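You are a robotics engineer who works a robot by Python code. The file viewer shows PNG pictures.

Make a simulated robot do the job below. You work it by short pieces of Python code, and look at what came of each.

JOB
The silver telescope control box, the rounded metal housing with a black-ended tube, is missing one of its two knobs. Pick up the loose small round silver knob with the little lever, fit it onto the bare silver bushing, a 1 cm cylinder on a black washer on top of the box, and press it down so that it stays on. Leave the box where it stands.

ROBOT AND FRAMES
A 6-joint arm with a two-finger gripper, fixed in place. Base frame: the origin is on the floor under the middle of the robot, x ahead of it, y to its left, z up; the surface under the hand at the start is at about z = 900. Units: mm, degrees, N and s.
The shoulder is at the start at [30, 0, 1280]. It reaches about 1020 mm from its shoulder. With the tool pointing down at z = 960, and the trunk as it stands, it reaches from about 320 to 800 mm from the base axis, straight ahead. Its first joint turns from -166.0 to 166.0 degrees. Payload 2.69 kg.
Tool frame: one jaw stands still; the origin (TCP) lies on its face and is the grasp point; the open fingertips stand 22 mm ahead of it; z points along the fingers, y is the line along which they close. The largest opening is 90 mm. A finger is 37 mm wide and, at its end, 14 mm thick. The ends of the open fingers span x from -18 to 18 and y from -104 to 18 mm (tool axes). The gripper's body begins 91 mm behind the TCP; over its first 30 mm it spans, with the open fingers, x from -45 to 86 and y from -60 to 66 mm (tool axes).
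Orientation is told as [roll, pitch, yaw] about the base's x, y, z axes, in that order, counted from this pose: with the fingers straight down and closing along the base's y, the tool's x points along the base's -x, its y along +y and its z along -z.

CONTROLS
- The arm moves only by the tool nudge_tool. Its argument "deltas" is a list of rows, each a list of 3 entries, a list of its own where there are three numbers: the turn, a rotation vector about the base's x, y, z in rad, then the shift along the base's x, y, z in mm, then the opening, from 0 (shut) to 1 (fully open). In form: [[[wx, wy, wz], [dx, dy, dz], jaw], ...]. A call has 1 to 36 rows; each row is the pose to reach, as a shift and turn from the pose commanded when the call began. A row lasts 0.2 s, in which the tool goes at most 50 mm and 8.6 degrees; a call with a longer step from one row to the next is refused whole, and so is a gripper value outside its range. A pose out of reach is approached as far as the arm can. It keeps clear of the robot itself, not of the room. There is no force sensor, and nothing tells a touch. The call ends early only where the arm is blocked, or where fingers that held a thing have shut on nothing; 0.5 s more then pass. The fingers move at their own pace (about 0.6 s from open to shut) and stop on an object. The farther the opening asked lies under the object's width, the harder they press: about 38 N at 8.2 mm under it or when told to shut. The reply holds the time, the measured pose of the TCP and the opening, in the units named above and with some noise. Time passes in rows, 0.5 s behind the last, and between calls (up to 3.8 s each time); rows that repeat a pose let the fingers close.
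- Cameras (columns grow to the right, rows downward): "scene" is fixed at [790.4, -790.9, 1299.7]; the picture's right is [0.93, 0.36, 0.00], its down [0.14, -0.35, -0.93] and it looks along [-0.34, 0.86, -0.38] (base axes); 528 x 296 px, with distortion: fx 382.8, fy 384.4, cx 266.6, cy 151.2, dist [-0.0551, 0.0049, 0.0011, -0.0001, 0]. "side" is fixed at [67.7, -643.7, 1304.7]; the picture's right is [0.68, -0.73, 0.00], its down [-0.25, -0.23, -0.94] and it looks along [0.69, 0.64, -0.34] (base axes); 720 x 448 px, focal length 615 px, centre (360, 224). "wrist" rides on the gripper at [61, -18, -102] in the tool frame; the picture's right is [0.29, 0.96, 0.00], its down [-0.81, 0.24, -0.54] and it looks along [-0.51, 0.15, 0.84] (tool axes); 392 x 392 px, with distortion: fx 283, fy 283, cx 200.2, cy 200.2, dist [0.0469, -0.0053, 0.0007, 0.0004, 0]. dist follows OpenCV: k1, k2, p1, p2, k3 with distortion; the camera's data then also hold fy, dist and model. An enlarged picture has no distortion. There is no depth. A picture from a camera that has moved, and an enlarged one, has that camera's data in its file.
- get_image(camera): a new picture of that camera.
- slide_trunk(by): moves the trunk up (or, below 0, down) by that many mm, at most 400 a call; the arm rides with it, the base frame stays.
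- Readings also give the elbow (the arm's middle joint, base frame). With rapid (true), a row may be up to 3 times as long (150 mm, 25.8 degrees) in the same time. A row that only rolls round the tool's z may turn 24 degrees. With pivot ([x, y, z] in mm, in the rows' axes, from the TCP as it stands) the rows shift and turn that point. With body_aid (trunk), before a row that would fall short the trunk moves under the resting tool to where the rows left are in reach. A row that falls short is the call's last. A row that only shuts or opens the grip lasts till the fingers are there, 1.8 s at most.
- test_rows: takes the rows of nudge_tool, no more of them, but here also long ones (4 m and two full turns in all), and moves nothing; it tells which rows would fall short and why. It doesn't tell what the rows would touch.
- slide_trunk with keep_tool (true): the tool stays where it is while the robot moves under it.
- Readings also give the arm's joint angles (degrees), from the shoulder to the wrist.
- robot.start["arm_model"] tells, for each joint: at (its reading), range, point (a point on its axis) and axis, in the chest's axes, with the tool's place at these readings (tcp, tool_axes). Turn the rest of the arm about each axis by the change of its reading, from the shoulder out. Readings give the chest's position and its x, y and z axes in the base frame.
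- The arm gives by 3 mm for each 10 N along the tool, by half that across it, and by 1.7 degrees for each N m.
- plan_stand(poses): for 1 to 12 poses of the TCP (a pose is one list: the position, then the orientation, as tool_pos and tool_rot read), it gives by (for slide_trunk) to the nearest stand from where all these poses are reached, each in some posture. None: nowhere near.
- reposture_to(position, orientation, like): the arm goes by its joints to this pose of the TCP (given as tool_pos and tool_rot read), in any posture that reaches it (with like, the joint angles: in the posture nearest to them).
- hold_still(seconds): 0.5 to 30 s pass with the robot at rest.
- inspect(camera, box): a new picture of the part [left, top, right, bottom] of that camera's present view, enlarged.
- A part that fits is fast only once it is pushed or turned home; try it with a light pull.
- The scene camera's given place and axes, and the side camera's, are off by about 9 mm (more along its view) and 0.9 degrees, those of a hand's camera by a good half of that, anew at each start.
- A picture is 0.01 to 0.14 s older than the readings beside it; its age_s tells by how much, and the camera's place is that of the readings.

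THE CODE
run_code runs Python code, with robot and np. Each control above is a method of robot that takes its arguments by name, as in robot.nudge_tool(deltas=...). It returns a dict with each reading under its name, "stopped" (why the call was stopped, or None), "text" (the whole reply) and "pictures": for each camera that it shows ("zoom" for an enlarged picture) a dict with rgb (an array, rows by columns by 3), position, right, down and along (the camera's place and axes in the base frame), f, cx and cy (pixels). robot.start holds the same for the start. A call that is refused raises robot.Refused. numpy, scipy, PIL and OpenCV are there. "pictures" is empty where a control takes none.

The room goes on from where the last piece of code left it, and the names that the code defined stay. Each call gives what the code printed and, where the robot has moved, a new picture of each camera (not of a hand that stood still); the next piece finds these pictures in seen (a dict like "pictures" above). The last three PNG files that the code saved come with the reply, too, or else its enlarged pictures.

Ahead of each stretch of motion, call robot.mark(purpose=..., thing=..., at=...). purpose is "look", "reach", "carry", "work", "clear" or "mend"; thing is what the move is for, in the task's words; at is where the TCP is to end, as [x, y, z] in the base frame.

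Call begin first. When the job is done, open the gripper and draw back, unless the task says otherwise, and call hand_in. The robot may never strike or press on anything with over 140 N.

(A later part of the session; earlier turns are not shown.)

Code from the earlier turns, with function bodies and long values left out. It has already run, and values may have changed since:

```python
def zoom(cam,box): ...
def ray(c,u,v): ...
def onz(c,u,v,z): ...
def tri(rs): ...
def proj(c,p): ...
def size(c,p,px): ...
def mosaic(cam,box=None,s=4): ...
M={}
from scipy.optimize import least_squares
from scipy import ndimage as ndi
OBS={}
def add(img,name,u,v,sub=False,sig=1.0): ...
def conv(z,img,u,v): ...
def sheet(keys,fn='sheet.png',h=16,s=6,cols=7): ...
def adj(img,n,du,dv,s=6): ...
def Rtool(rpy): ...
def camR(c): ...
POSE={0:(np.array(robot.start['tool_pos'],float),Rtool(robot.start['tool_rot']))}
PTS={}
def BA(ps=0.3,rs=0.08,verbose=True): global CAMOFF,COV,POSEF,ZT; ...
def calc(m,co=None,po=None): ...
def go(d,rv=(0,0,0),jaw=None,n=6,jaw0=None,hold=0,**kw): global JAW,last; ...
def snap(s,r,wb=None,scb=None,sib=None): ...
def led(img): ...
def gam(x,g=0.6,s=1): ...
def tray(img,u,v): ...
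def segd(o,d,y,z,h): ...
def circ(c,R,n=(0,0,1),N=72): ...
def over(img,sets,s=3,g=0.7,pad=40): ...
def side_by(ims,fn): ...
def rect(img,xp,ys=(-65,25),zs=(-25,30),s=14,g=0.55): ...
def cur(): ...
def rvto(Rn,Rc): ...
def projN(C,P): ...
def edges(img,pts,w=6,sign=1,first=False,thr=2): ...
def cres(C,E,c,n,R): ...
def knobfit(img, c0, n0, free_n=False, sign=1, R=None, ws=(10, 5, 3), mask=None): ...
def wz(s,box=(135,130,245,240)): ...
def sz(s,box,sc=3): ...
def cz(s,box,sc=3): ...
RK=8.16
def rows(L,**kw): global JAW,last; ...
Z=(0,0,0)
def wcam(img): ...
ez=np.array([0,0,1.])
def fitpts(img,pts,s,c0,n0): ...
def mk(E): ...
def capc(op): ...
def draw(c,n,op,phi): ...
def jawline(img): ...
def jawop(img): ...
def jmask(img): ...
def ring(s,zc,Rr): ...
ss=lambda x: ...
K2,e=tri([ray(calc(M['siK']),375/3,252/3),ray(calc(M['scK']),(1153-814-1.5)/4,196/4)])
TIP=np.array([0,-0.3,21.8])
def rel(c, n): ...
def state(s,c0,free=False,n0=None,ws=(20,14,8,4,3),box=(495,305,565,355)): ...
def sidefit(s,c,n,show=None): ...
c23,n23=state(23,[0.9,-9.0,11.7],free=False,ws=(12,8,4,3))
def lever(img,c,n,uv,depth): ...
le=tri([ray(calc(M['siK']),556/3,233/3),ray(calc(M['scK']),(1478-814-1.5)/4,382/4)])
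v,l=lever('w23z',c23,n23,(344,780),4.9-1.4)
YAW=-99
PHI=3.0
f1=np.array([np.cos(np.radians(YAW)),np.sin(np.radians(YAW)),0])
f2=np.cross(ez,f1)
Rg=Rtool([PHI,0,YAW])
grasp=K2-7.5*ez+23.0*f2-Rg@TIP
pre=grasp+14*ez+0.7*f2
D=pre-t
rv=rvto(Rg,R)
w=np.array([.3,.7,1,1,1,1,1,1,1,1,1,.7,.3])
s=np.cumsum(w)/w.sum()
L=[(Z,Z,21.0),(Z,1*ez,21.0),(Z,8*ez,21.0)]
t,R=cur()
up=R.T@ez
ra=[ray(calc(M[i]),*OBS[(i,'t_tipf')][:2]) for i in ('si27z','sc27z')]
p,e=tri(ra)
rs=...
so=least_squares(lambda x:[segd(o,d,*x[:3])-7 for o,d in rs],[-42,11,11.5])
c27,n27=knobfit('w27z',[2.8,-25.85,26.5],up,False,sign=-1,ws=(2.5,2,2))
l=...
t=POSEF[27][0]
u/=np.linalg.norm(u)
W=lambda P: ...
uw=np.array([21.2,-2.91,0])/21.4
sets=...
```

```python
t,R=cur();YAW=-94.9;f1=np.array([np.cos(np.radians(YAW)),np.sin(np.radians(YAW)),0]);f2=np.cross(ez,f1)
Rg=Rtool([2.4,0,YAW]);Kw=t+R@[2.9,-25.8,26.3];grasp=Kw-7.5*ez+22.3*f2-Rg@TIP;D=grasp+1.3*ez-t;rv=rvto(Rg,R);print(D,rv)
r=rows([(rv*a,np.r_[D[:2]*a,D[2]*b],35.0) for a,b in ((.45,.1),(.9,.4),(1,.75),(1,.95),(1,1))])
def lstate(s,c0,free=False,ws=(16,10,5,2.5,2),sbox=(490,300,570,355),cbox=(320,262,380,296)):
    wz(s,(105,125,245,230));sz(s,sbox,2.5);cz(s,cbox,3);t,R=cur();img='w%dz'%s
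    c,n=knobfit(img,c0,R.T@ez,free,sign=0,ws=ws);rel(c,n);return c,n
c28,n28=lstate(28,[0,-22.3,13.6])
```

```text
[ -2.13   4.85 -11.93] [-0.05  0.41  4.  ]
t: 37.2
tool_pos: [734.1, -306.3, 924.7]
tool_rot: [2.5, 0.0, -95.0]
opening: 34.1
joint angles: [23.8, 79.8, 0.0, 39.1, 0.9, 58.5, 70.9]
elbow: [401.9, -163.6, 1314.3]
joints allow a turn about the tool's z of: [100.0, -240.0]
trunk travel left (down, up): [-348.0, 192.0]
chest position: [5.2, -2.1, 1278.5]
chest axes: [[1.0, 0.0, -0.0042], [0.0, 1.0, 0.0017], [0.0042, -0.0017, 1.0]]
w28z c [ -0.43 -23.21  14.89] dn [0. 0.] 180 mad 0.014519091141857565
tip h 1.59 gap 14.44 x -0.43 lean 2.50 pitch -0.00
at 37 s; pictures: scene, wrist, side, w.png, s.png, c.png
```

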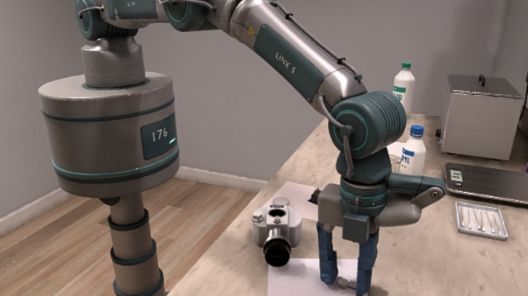

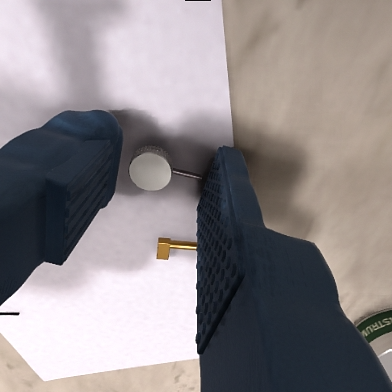

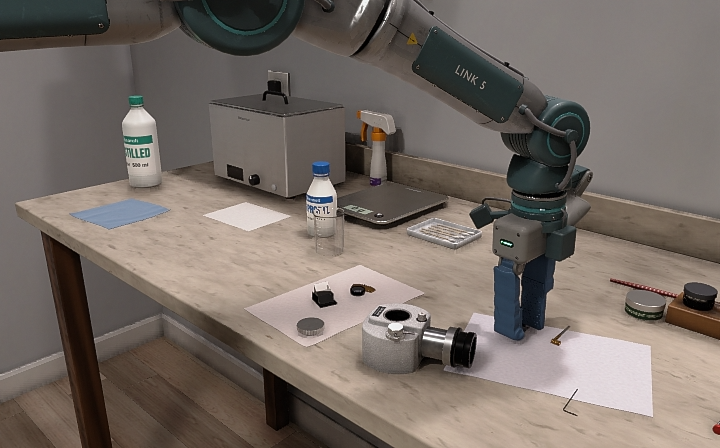

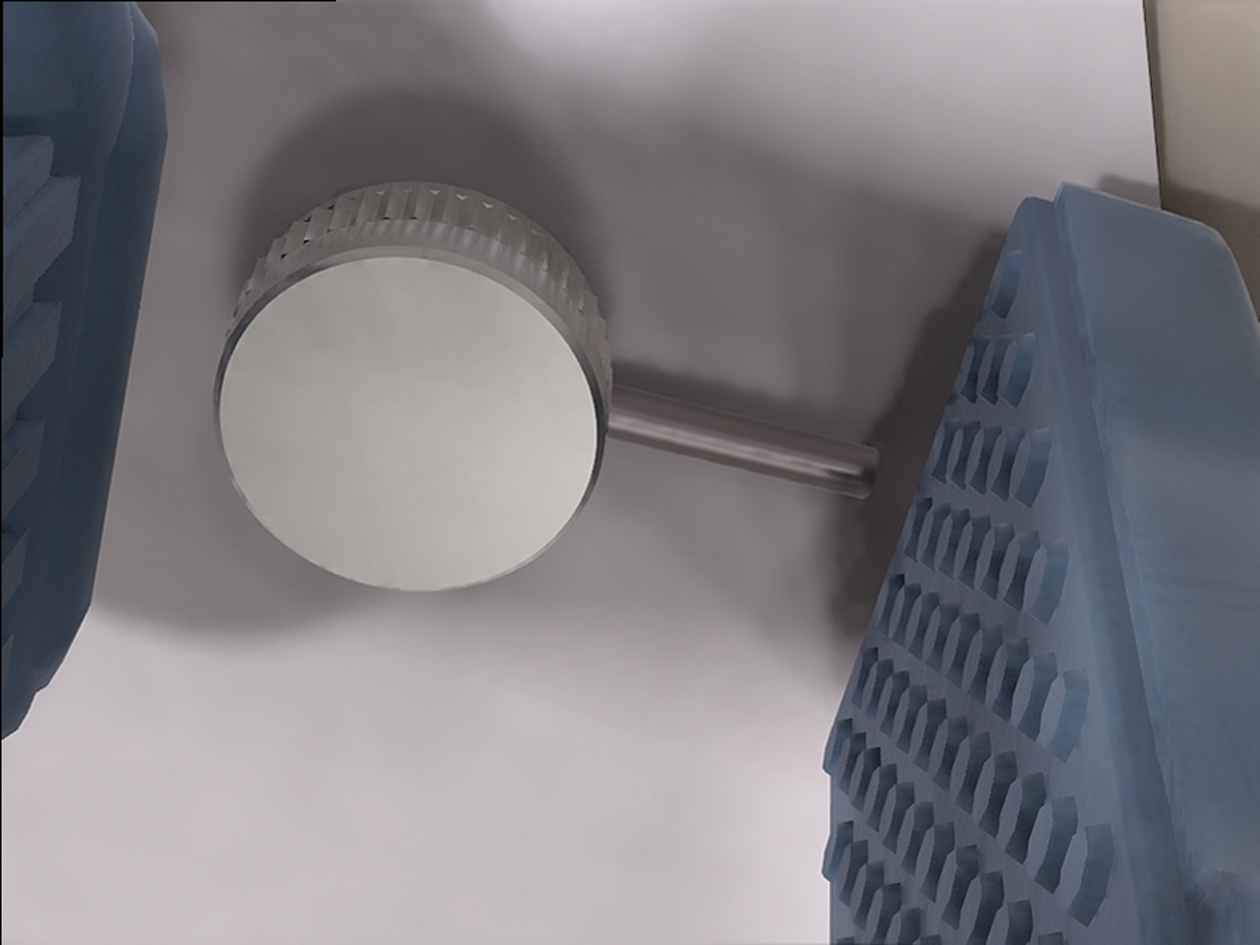

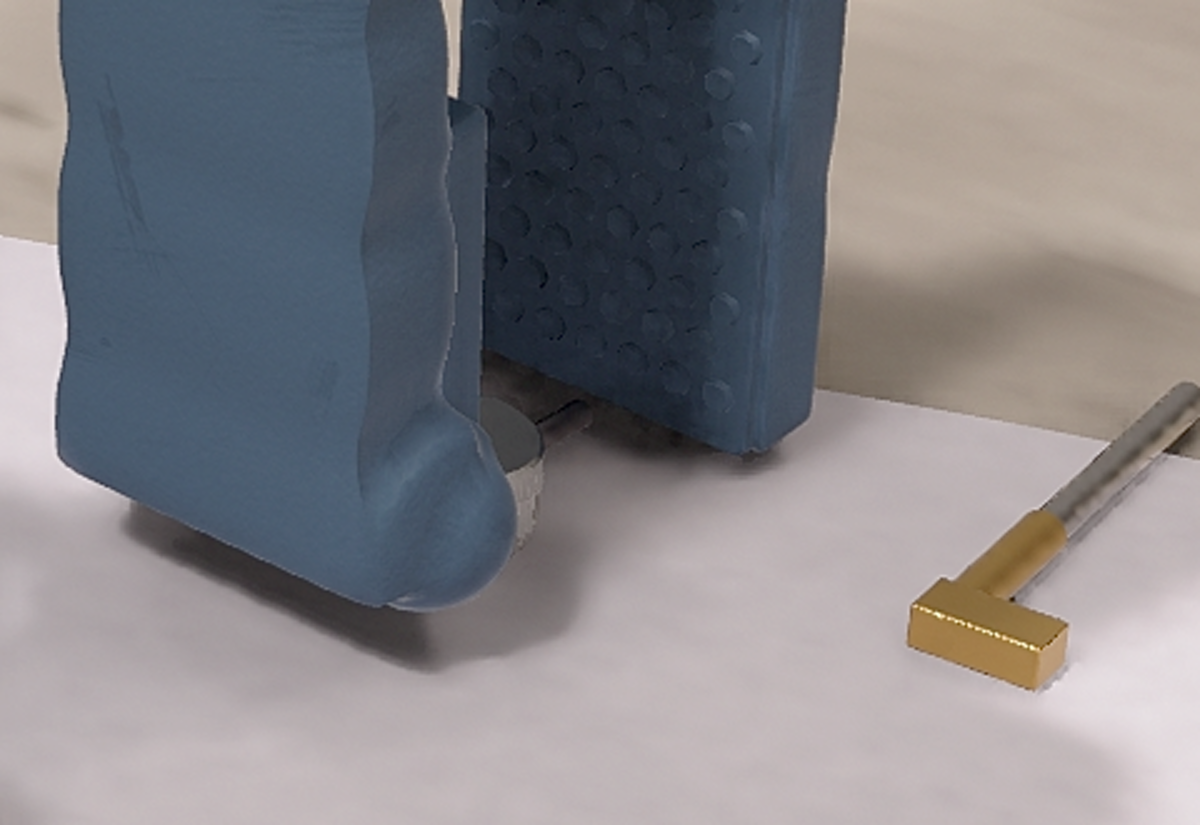

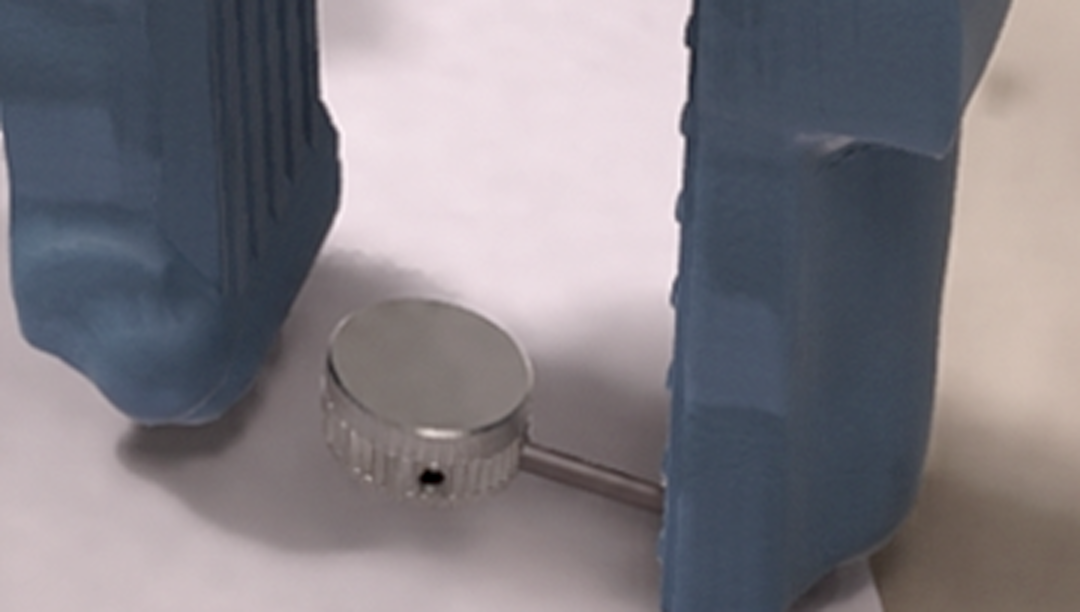

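```python
a,_=lever('w28z',c28,n28,(612,411),5.8);b,l=lever('w28z',c28,n28,(875,474),5.8);d=b-a;print(a,b,np.degrees(np.arctan2(d[0],d[1])))
r=rows([(Z,-0.5*f2-1.5*ez,31.6),(Z,-1.0*f2-2.9*ez,31.6)])
c29,n29=lstate(29,[-.4,-22.3,13.4])
```

```text
[0.25 8.85 0.39] [ 0.27 21.56  0.94] 0.13243277513135995
t: 37.8
tool_pos: [733.4, -307.3, 924.1]
tool_rot: [2.5, 0.1, -95.0]
opening: 31.2
joint angles: [23.9, 79.9, 0.0, 39.2, 0.9, 58.3, 70.8]
elbow: [401.3, -165.6, 1312.5]
joints allow a turn about the tool's z of: [100.0, -240.0]
trunk travel left (down, up): [-348.0, 192.0]
chest position: [5.0, -2.1, 1278.6]
chest axes: [[1.0, 0.0, -0.0041], [0.0, 1.0, 0.0016], [0.0041, -0.0016, 1.0]]
w29z c [ -0.18 -22.41  13.22] dn [0. 0.] 180 mad 0.007238683172563043
tip h -0.10 gap 13.63 x -0.18 lean 2.50 pitch 0.10
at 38 s; pictures: scene, wrist, side, w.png, s.png, c.png
```

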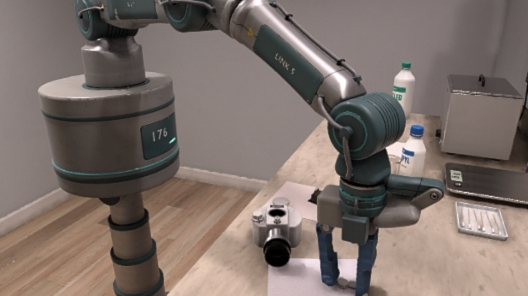

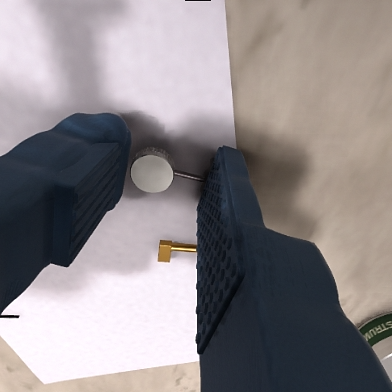

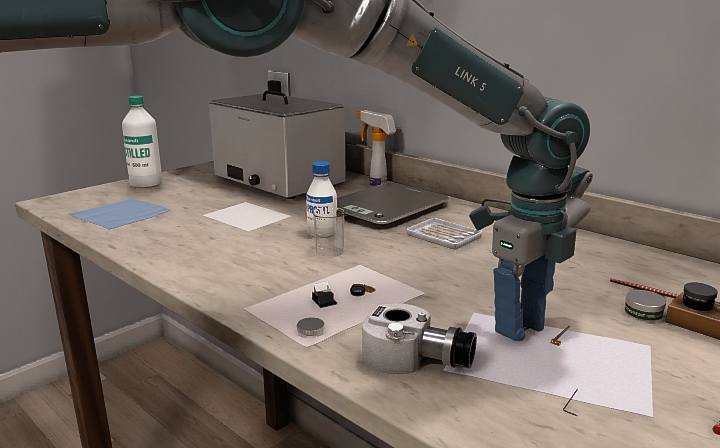

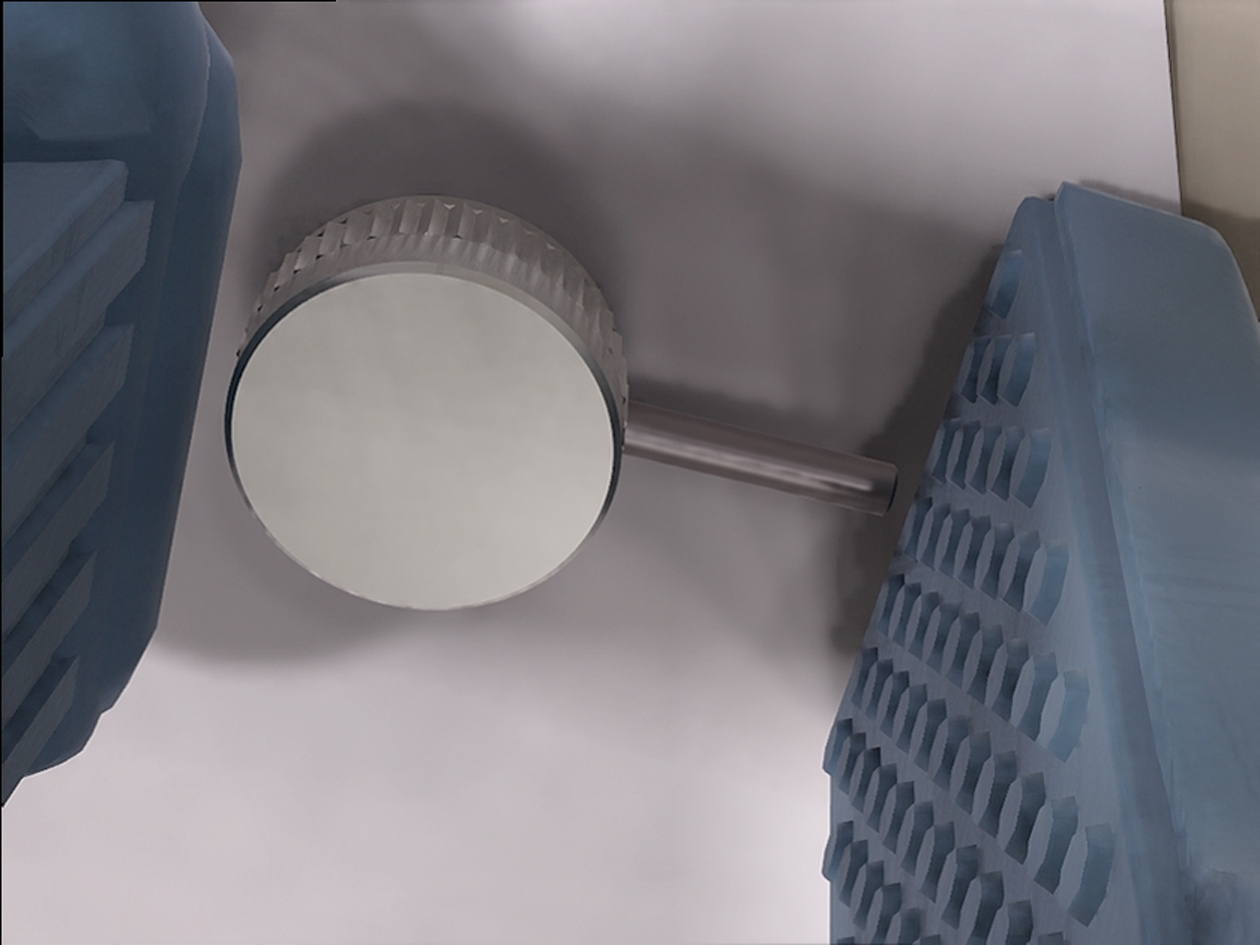

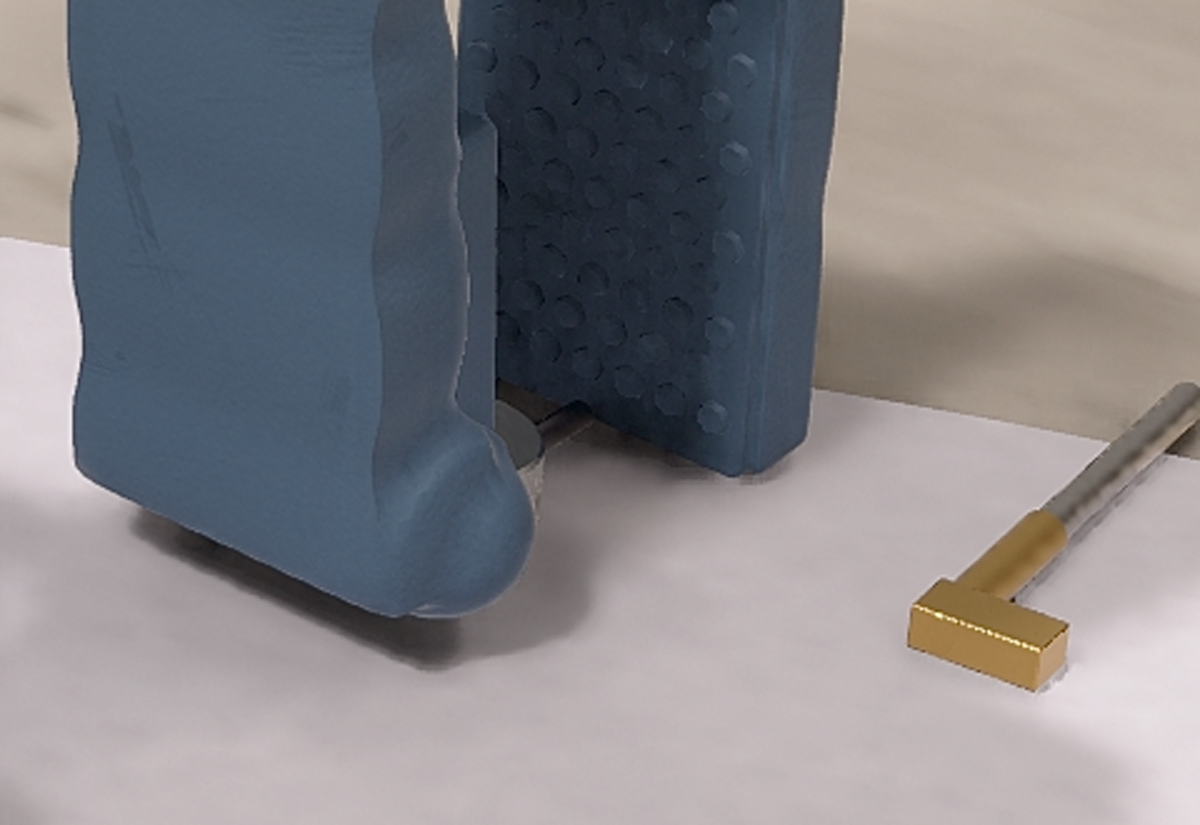

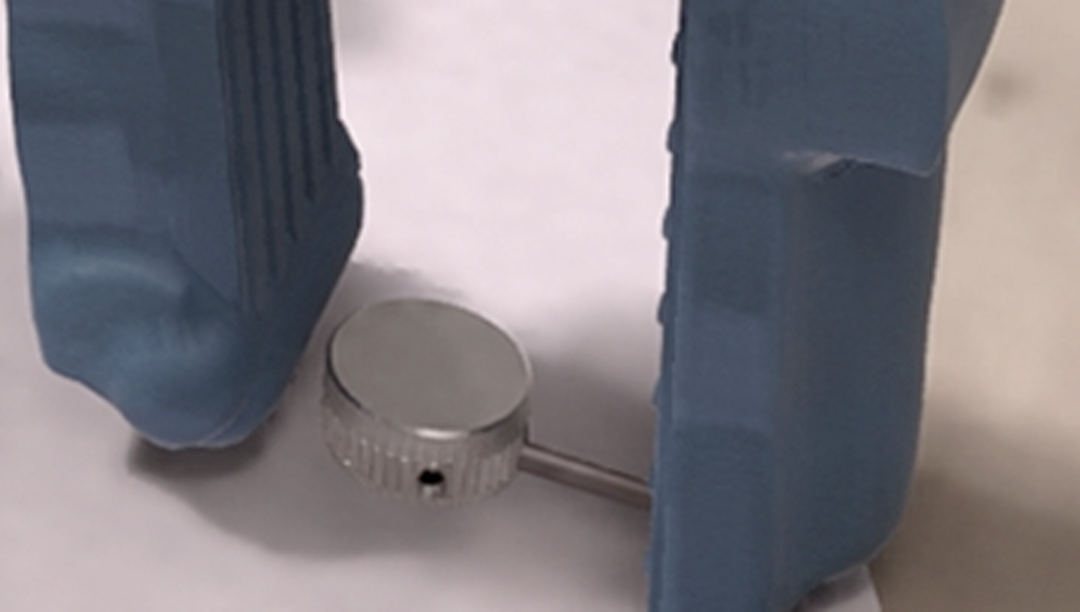

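```python
r=rows([(Z,Z,27.8),(Z,Z,27.8)])
c30,n30=lstate(30,[-.2,-21.6,13.2],free=True,ws=(12,8,4,2.5,2))
def jawop2(img):
    a=M[img]['rgb'].astype(float);b=a[...,2]-a[...,0];o=[]
    for v in (130,395):
        row=ndi.gaussian_filter1d(b[v-2:v+3].mean(0),1);u=np.argmax(row[40:]<12)+40
        r_=ray(wcam(img),u,v);o.append(least_squares(lambda x:segd(*r_,*capc(x[0])[0],11.5)-7,[38.]).x[0])
    return np.array(o)
print(jawop2('w29z'),jawop2('w30z'))
```

```text
t: 38.4
tool_pos: [733.0, -307.5, 924.2]
tool_rot: [2.5, 0.1, -95.0]
opening: 27.9
joint angles: [23.9, 79.8, 0.0, 39.2, 1.0, 58.3, 70.7]
elbow: [400.0, -167.1, 1311.6]
joints allow a turn about the tool's z of: [100.0, -240.0]
trunk travel left (down, up): [-348.0, 192.0]
chest position: [4.9, -1.9, 1278.6]
chest axes: [[1.0, 0.0, -0.0039], [0.0, 1.0, 0.0015], [0.0039, -0.0015, 1.0]]
w30z c [ -0.26 -21.81  13.67] dn [-0.81 -0.79] 157 mad 0.009331188111383781
tip h 0.01 gap 13.02 x -0.26 lean 1.69 pitch 0.89
[31.23 35.12] [28.2  31.78]
at 38 s; pictures: scene, wrist, side, w.png, s.png, c.png
```

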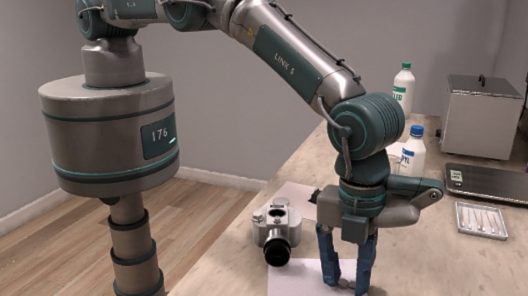

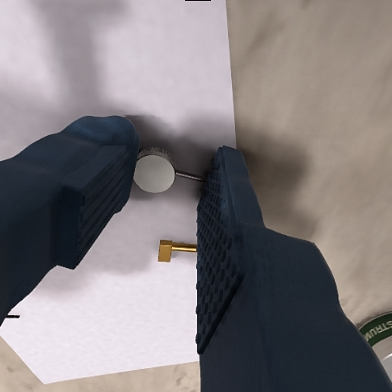

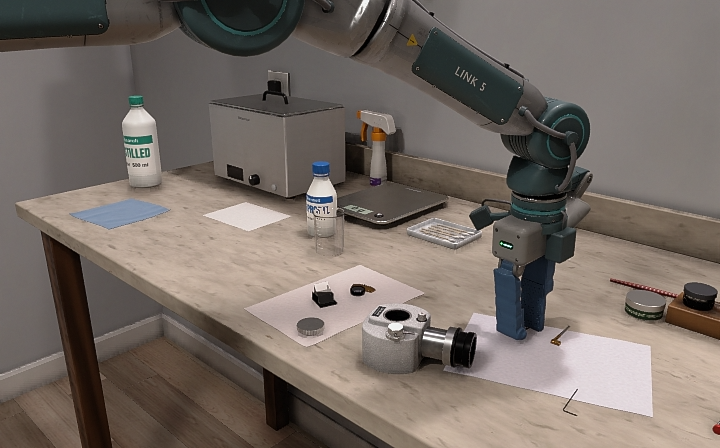

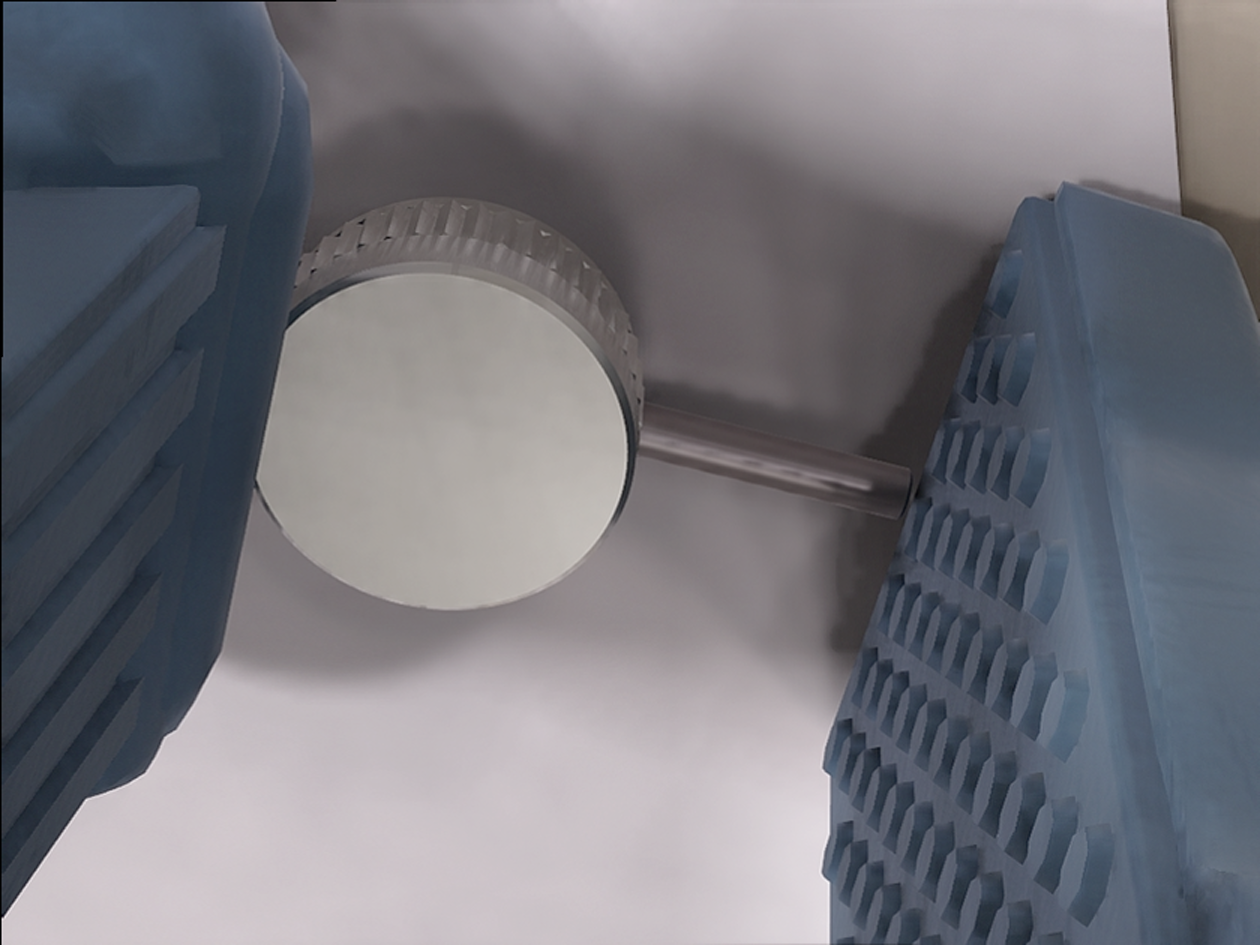

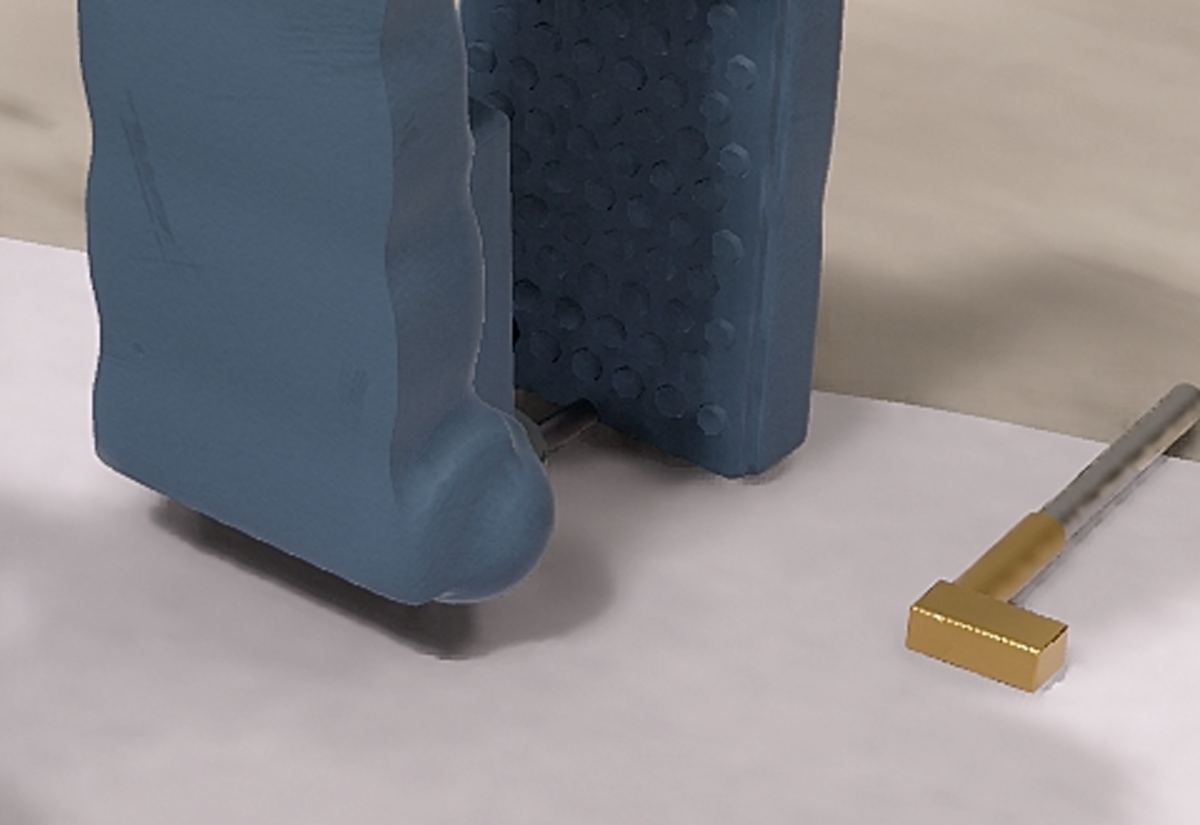

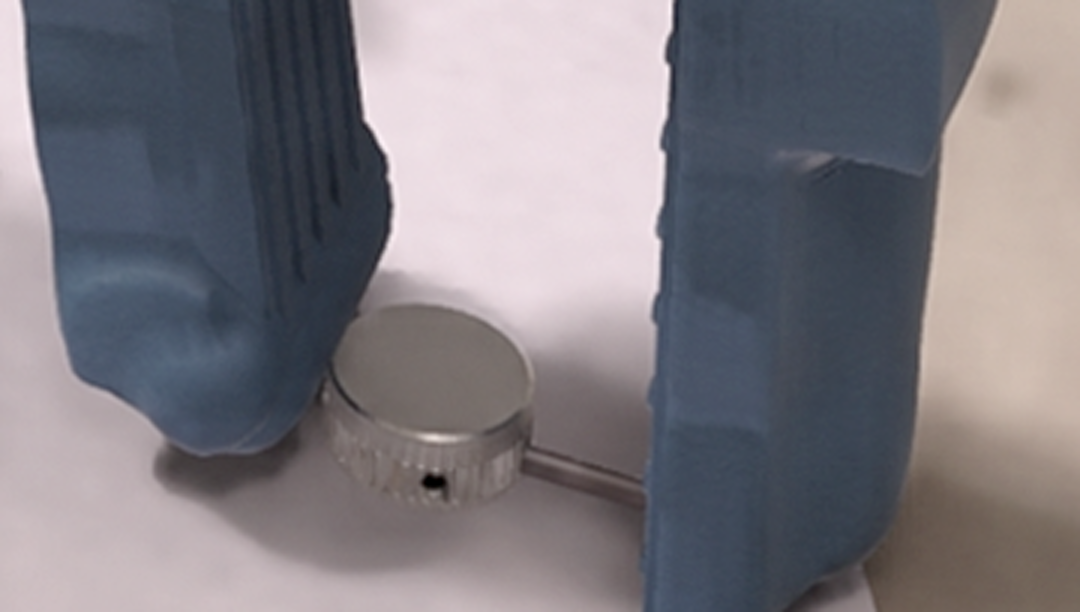

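```python
t,R=cur();pv=[float(a) for a in R@TIP];rv=2.7*f1
r=rows([(Z,Z,31.6),(rv*.5,Z,31.6),(rv,Z,31.6),(rv,Z,31.6)],pivot=pv)
c31,n31=lstate(31,[-.2,-21.6,12.3],free=False,ws=(12,8,4,2.5,2));print(jawop2('w31z'))
```

```text
t: 39.4
tool_pos: [732.8, -308.0, 921.8]
tool_rot: [5.2, -0.2, -95.1]
opening: 31.3
joint angles: [24.1, 77.1, 0.0, 45.4, 1.9, 52.3, 69.9]
elbow: [397.0, -164.3, 1329.9]
joints allow a turn about the tool's z of: [100.0, -240.0]
trunk travel left (down, up): [-348.0, 192.0]
chest position: [4.4, -2.5, 1279.4]
chest axes: [[1.0, 0.0, -0.0038], [0.0, 1.0, 0.0016], [0.0038, -0.0016, 1.0]]
w31z c [  0.95 -21.42  12.28] dn [0. 0.] 180 mad 0.006995591283351921
tip h -0.06 gap 12.68 x 0.95 lean 5.20 pitch -0.20
[31.35 35.19]
at 39 s; pictures: scene, wrist, side, w.png, s.png, c.png
```

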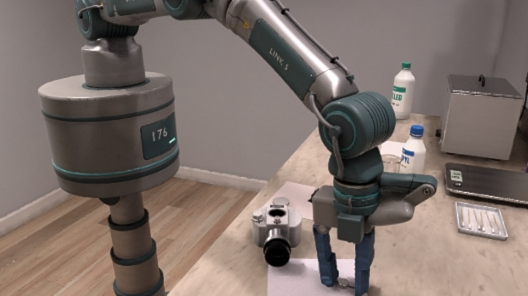

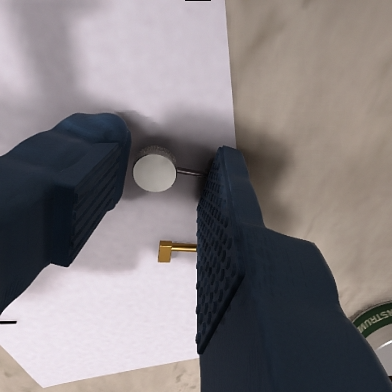

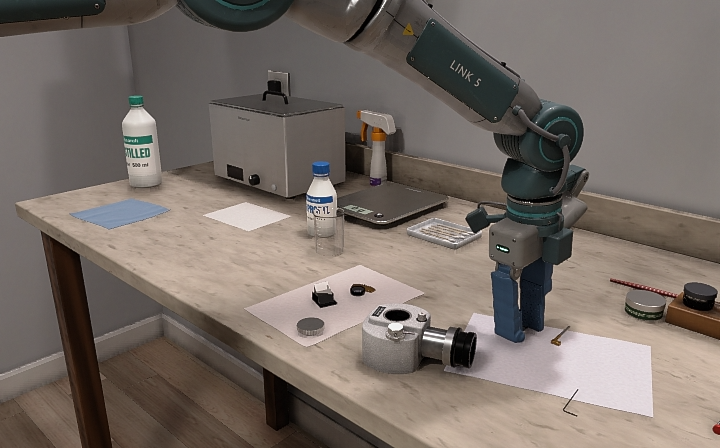

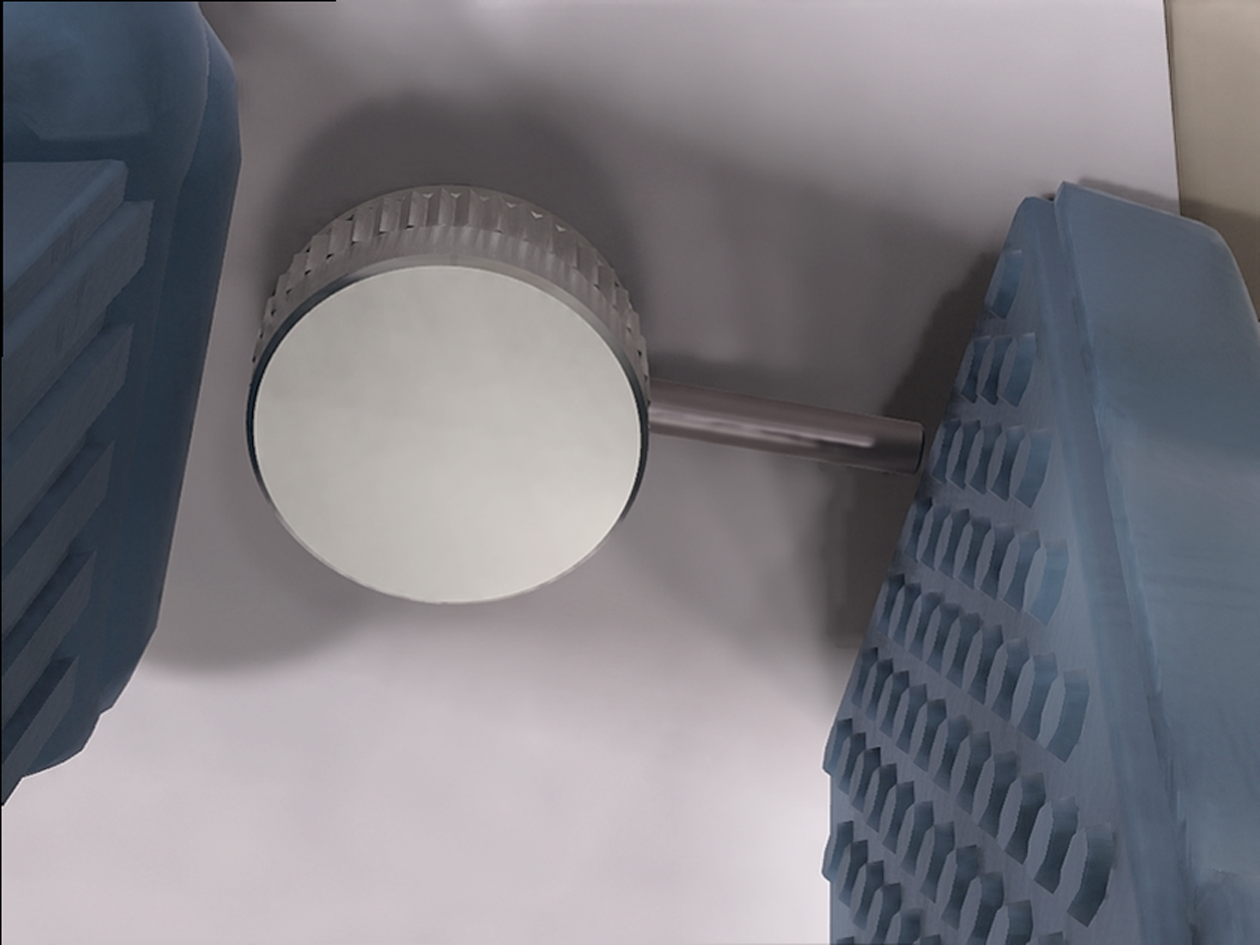

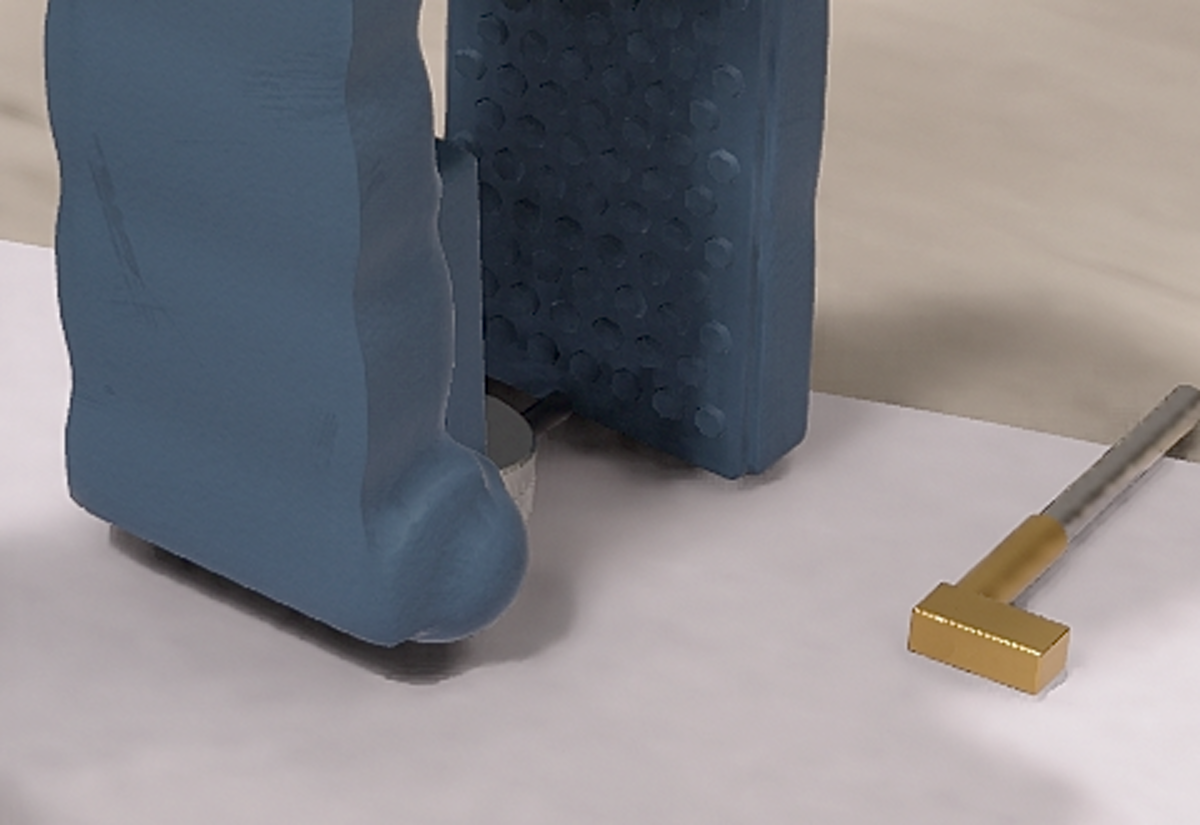

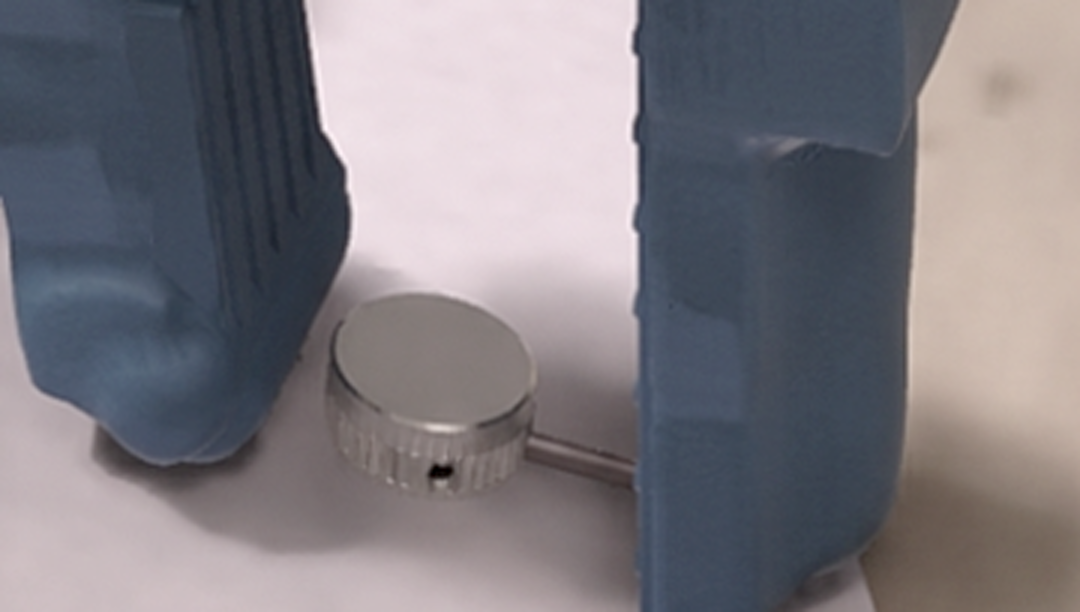

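```python
a,_=lever('w31z',c31,n31,(651,406),5.8);b,l=lever('w31z',c31,n31,(922,449),5.8);d=b-a;ang=np.degrees(np.arctan2(d[0],d[1]));print(a,b,ang)
t,R=cur();pv=[float(a) for a in R@(TIP+[2.8,0,0])];rv=ang*ez
YAW+=ang;f1=np.array([np.cos(np.radians(YAW)),np.sin(np.radians(YAW)),0]);f2=np.cross(ez,f1)
r=rows([(Z,2.2*ez+0.4*f2,31.6),(rv*.5,2.6*ez+0.8*f2,31.6),(rv,2.6*ez+0.8*f2,31.6),(rv,0.8*ez+0.8*f2,31.6),(rv,0.8*f2,31.6)],pivot=pv)
c32,n32=lstate(32,[2.6,-22.1,12.3],free=False,ws=(20,12,8,4,2.5,2));print(jawop2('w32z'))
```

```text
[0.72 8.84 0.8 ] [ 1.56 21.46  1.95] 3.8263090228422896
t: 41.2
tool_pos: [733.1, -308.1, 921.8]
tool_rot: [5.4, -0.3, -91.2]
opening: 31.3
joint angles: [24.2, 77.1, 0.0, 45.4, 2.3, 52.2, 65.6]
elbow: [398.4, -165.0, 1329.1]
joints allow a turn about the tool's z of: [100.0, -230.0]
trunk travel left (down, up): [-348.0, 192.0]
chest position: [4.2, -2.2, 1279.4]
chest axes: [[1.0, 0.0, -0.0037], [0.0, 1.0, 0.0014], [0.0037, -0.0014, 1.0]]
w32z c [  2.01 -21.41  12.2 ] dn [0. 0.] 180 mad 0.0063818999026050705
tip h -0.06 gap 12.68 x 2.01 lean 5.40 pitch -0.30
[31.35 35.06]
at 41 s; pictures: scene, wrist, side, w.png, s.png, c.png
```

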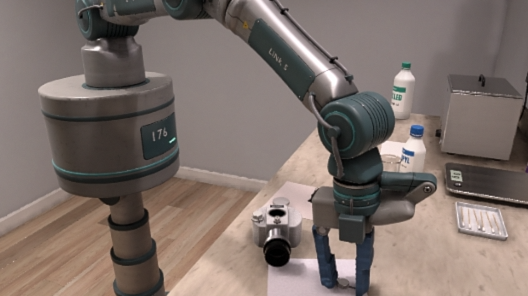

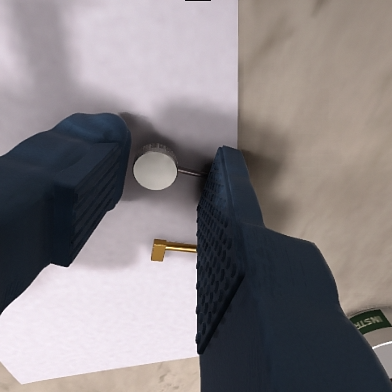

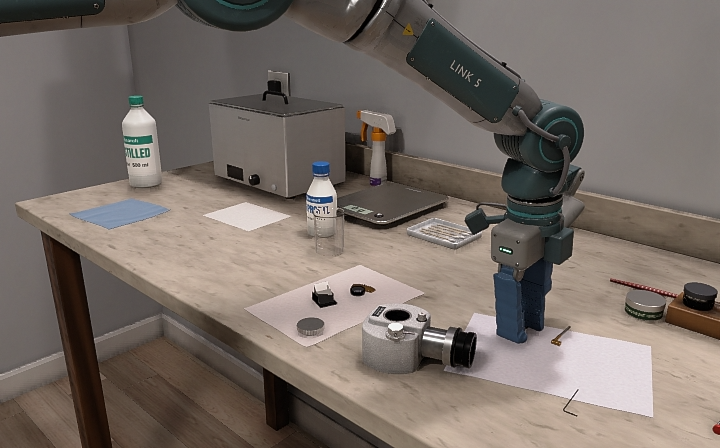

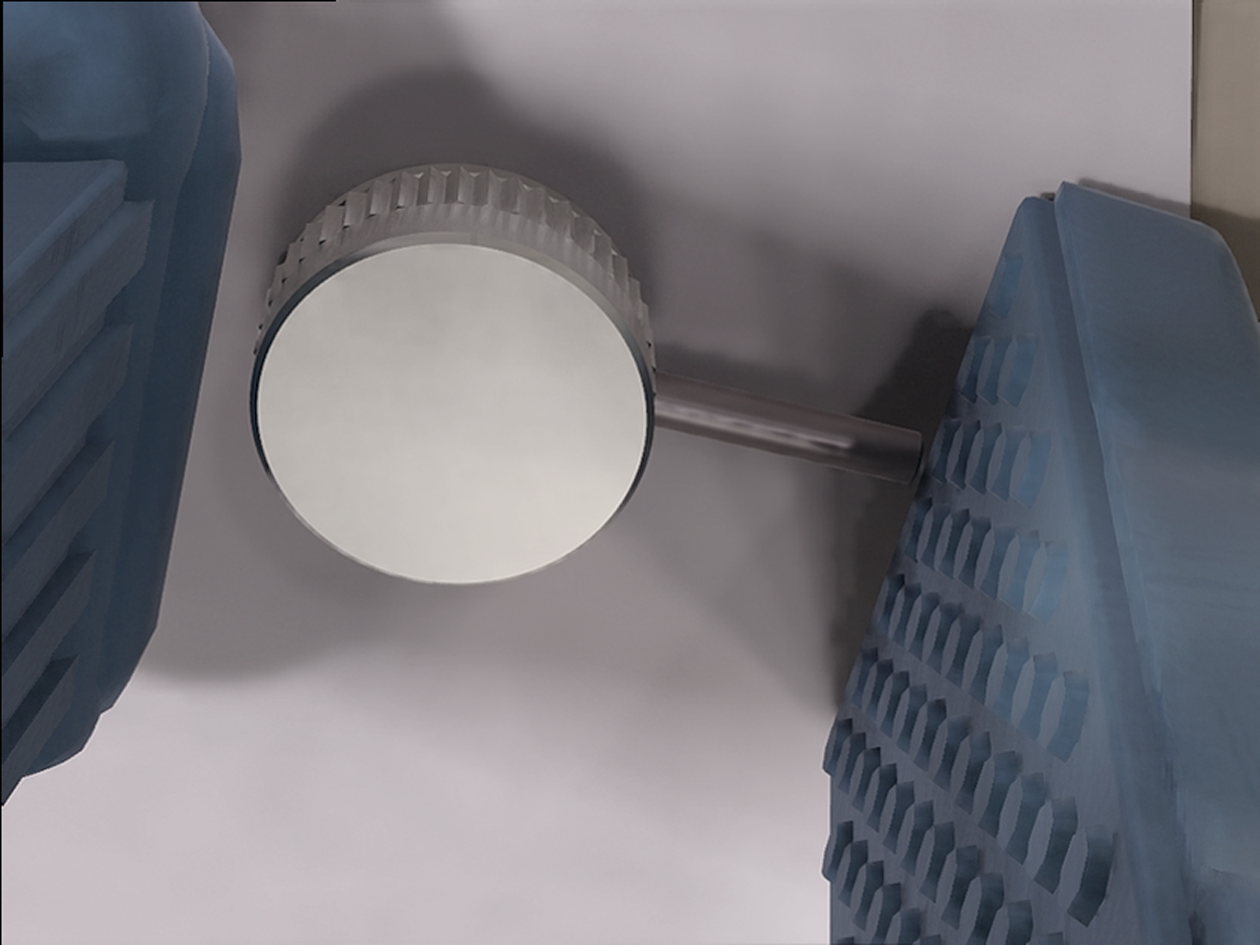

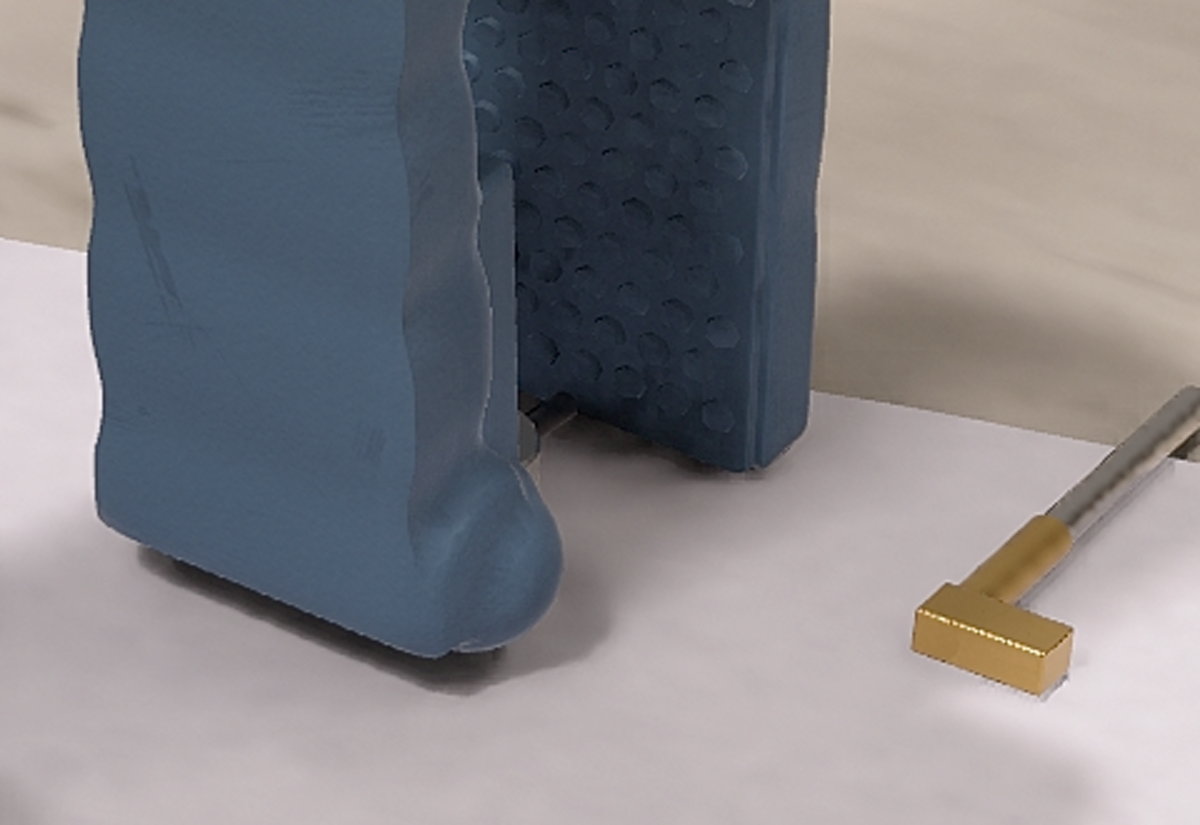

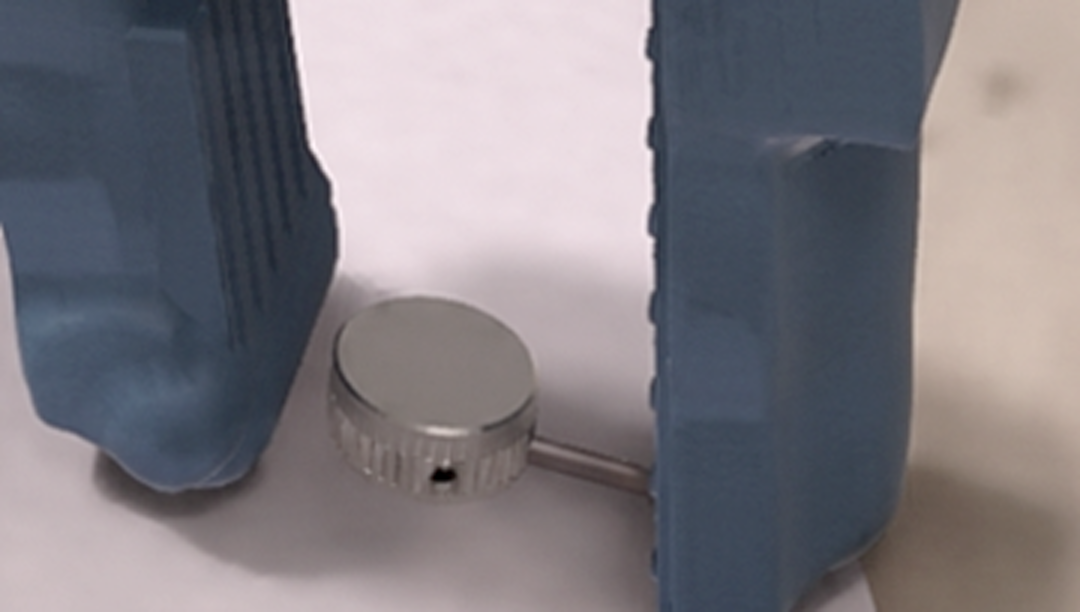

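```python
r=rows([(Z,Z,28.3),(Z,Z,28.3),(Z,Z,25.2),(Z,Z,25.2)])
c33,n33=lstate(33,c32+[0,.3,0],free=True,ws=(12,8,4,2.5,2));print(jawop2('w33z'))
```

```text
t: 42.4
tool_pos: [732.0, -308.2, 925.2]
tool_rot: [4.9, -0.1, -91.1]
opening: 25.6
joint angles: [24.2, 77.6, 0.0, 44.0, 2.2, 53.7, 65.7]
elbow: [399.9, -169.3, 1328.9]
joints allow a turn about the tool's z of: [100.0, -230.0]
trunk travel left (down, up): [-348.0, 192.0]
chest position: [2.9, -1.1, 1279.5]
chest axes: [[1.0, -0.0001, -0.0031], [0.0001, 1.0, 0.0013], [0.0031, -0.0013, 1.0]]
w33z c [ -0.99 -21.59  20.64] dn [-6.57 -8.81] 109 mad 0.020989221169156025
tip h 5.89 gap 12.88 x -0.99 lean -1.67 pitch 8.67
[25.88 35.31]
at 42 s; pictures: scene, wrist, side, w.png, s.png, c.png
```

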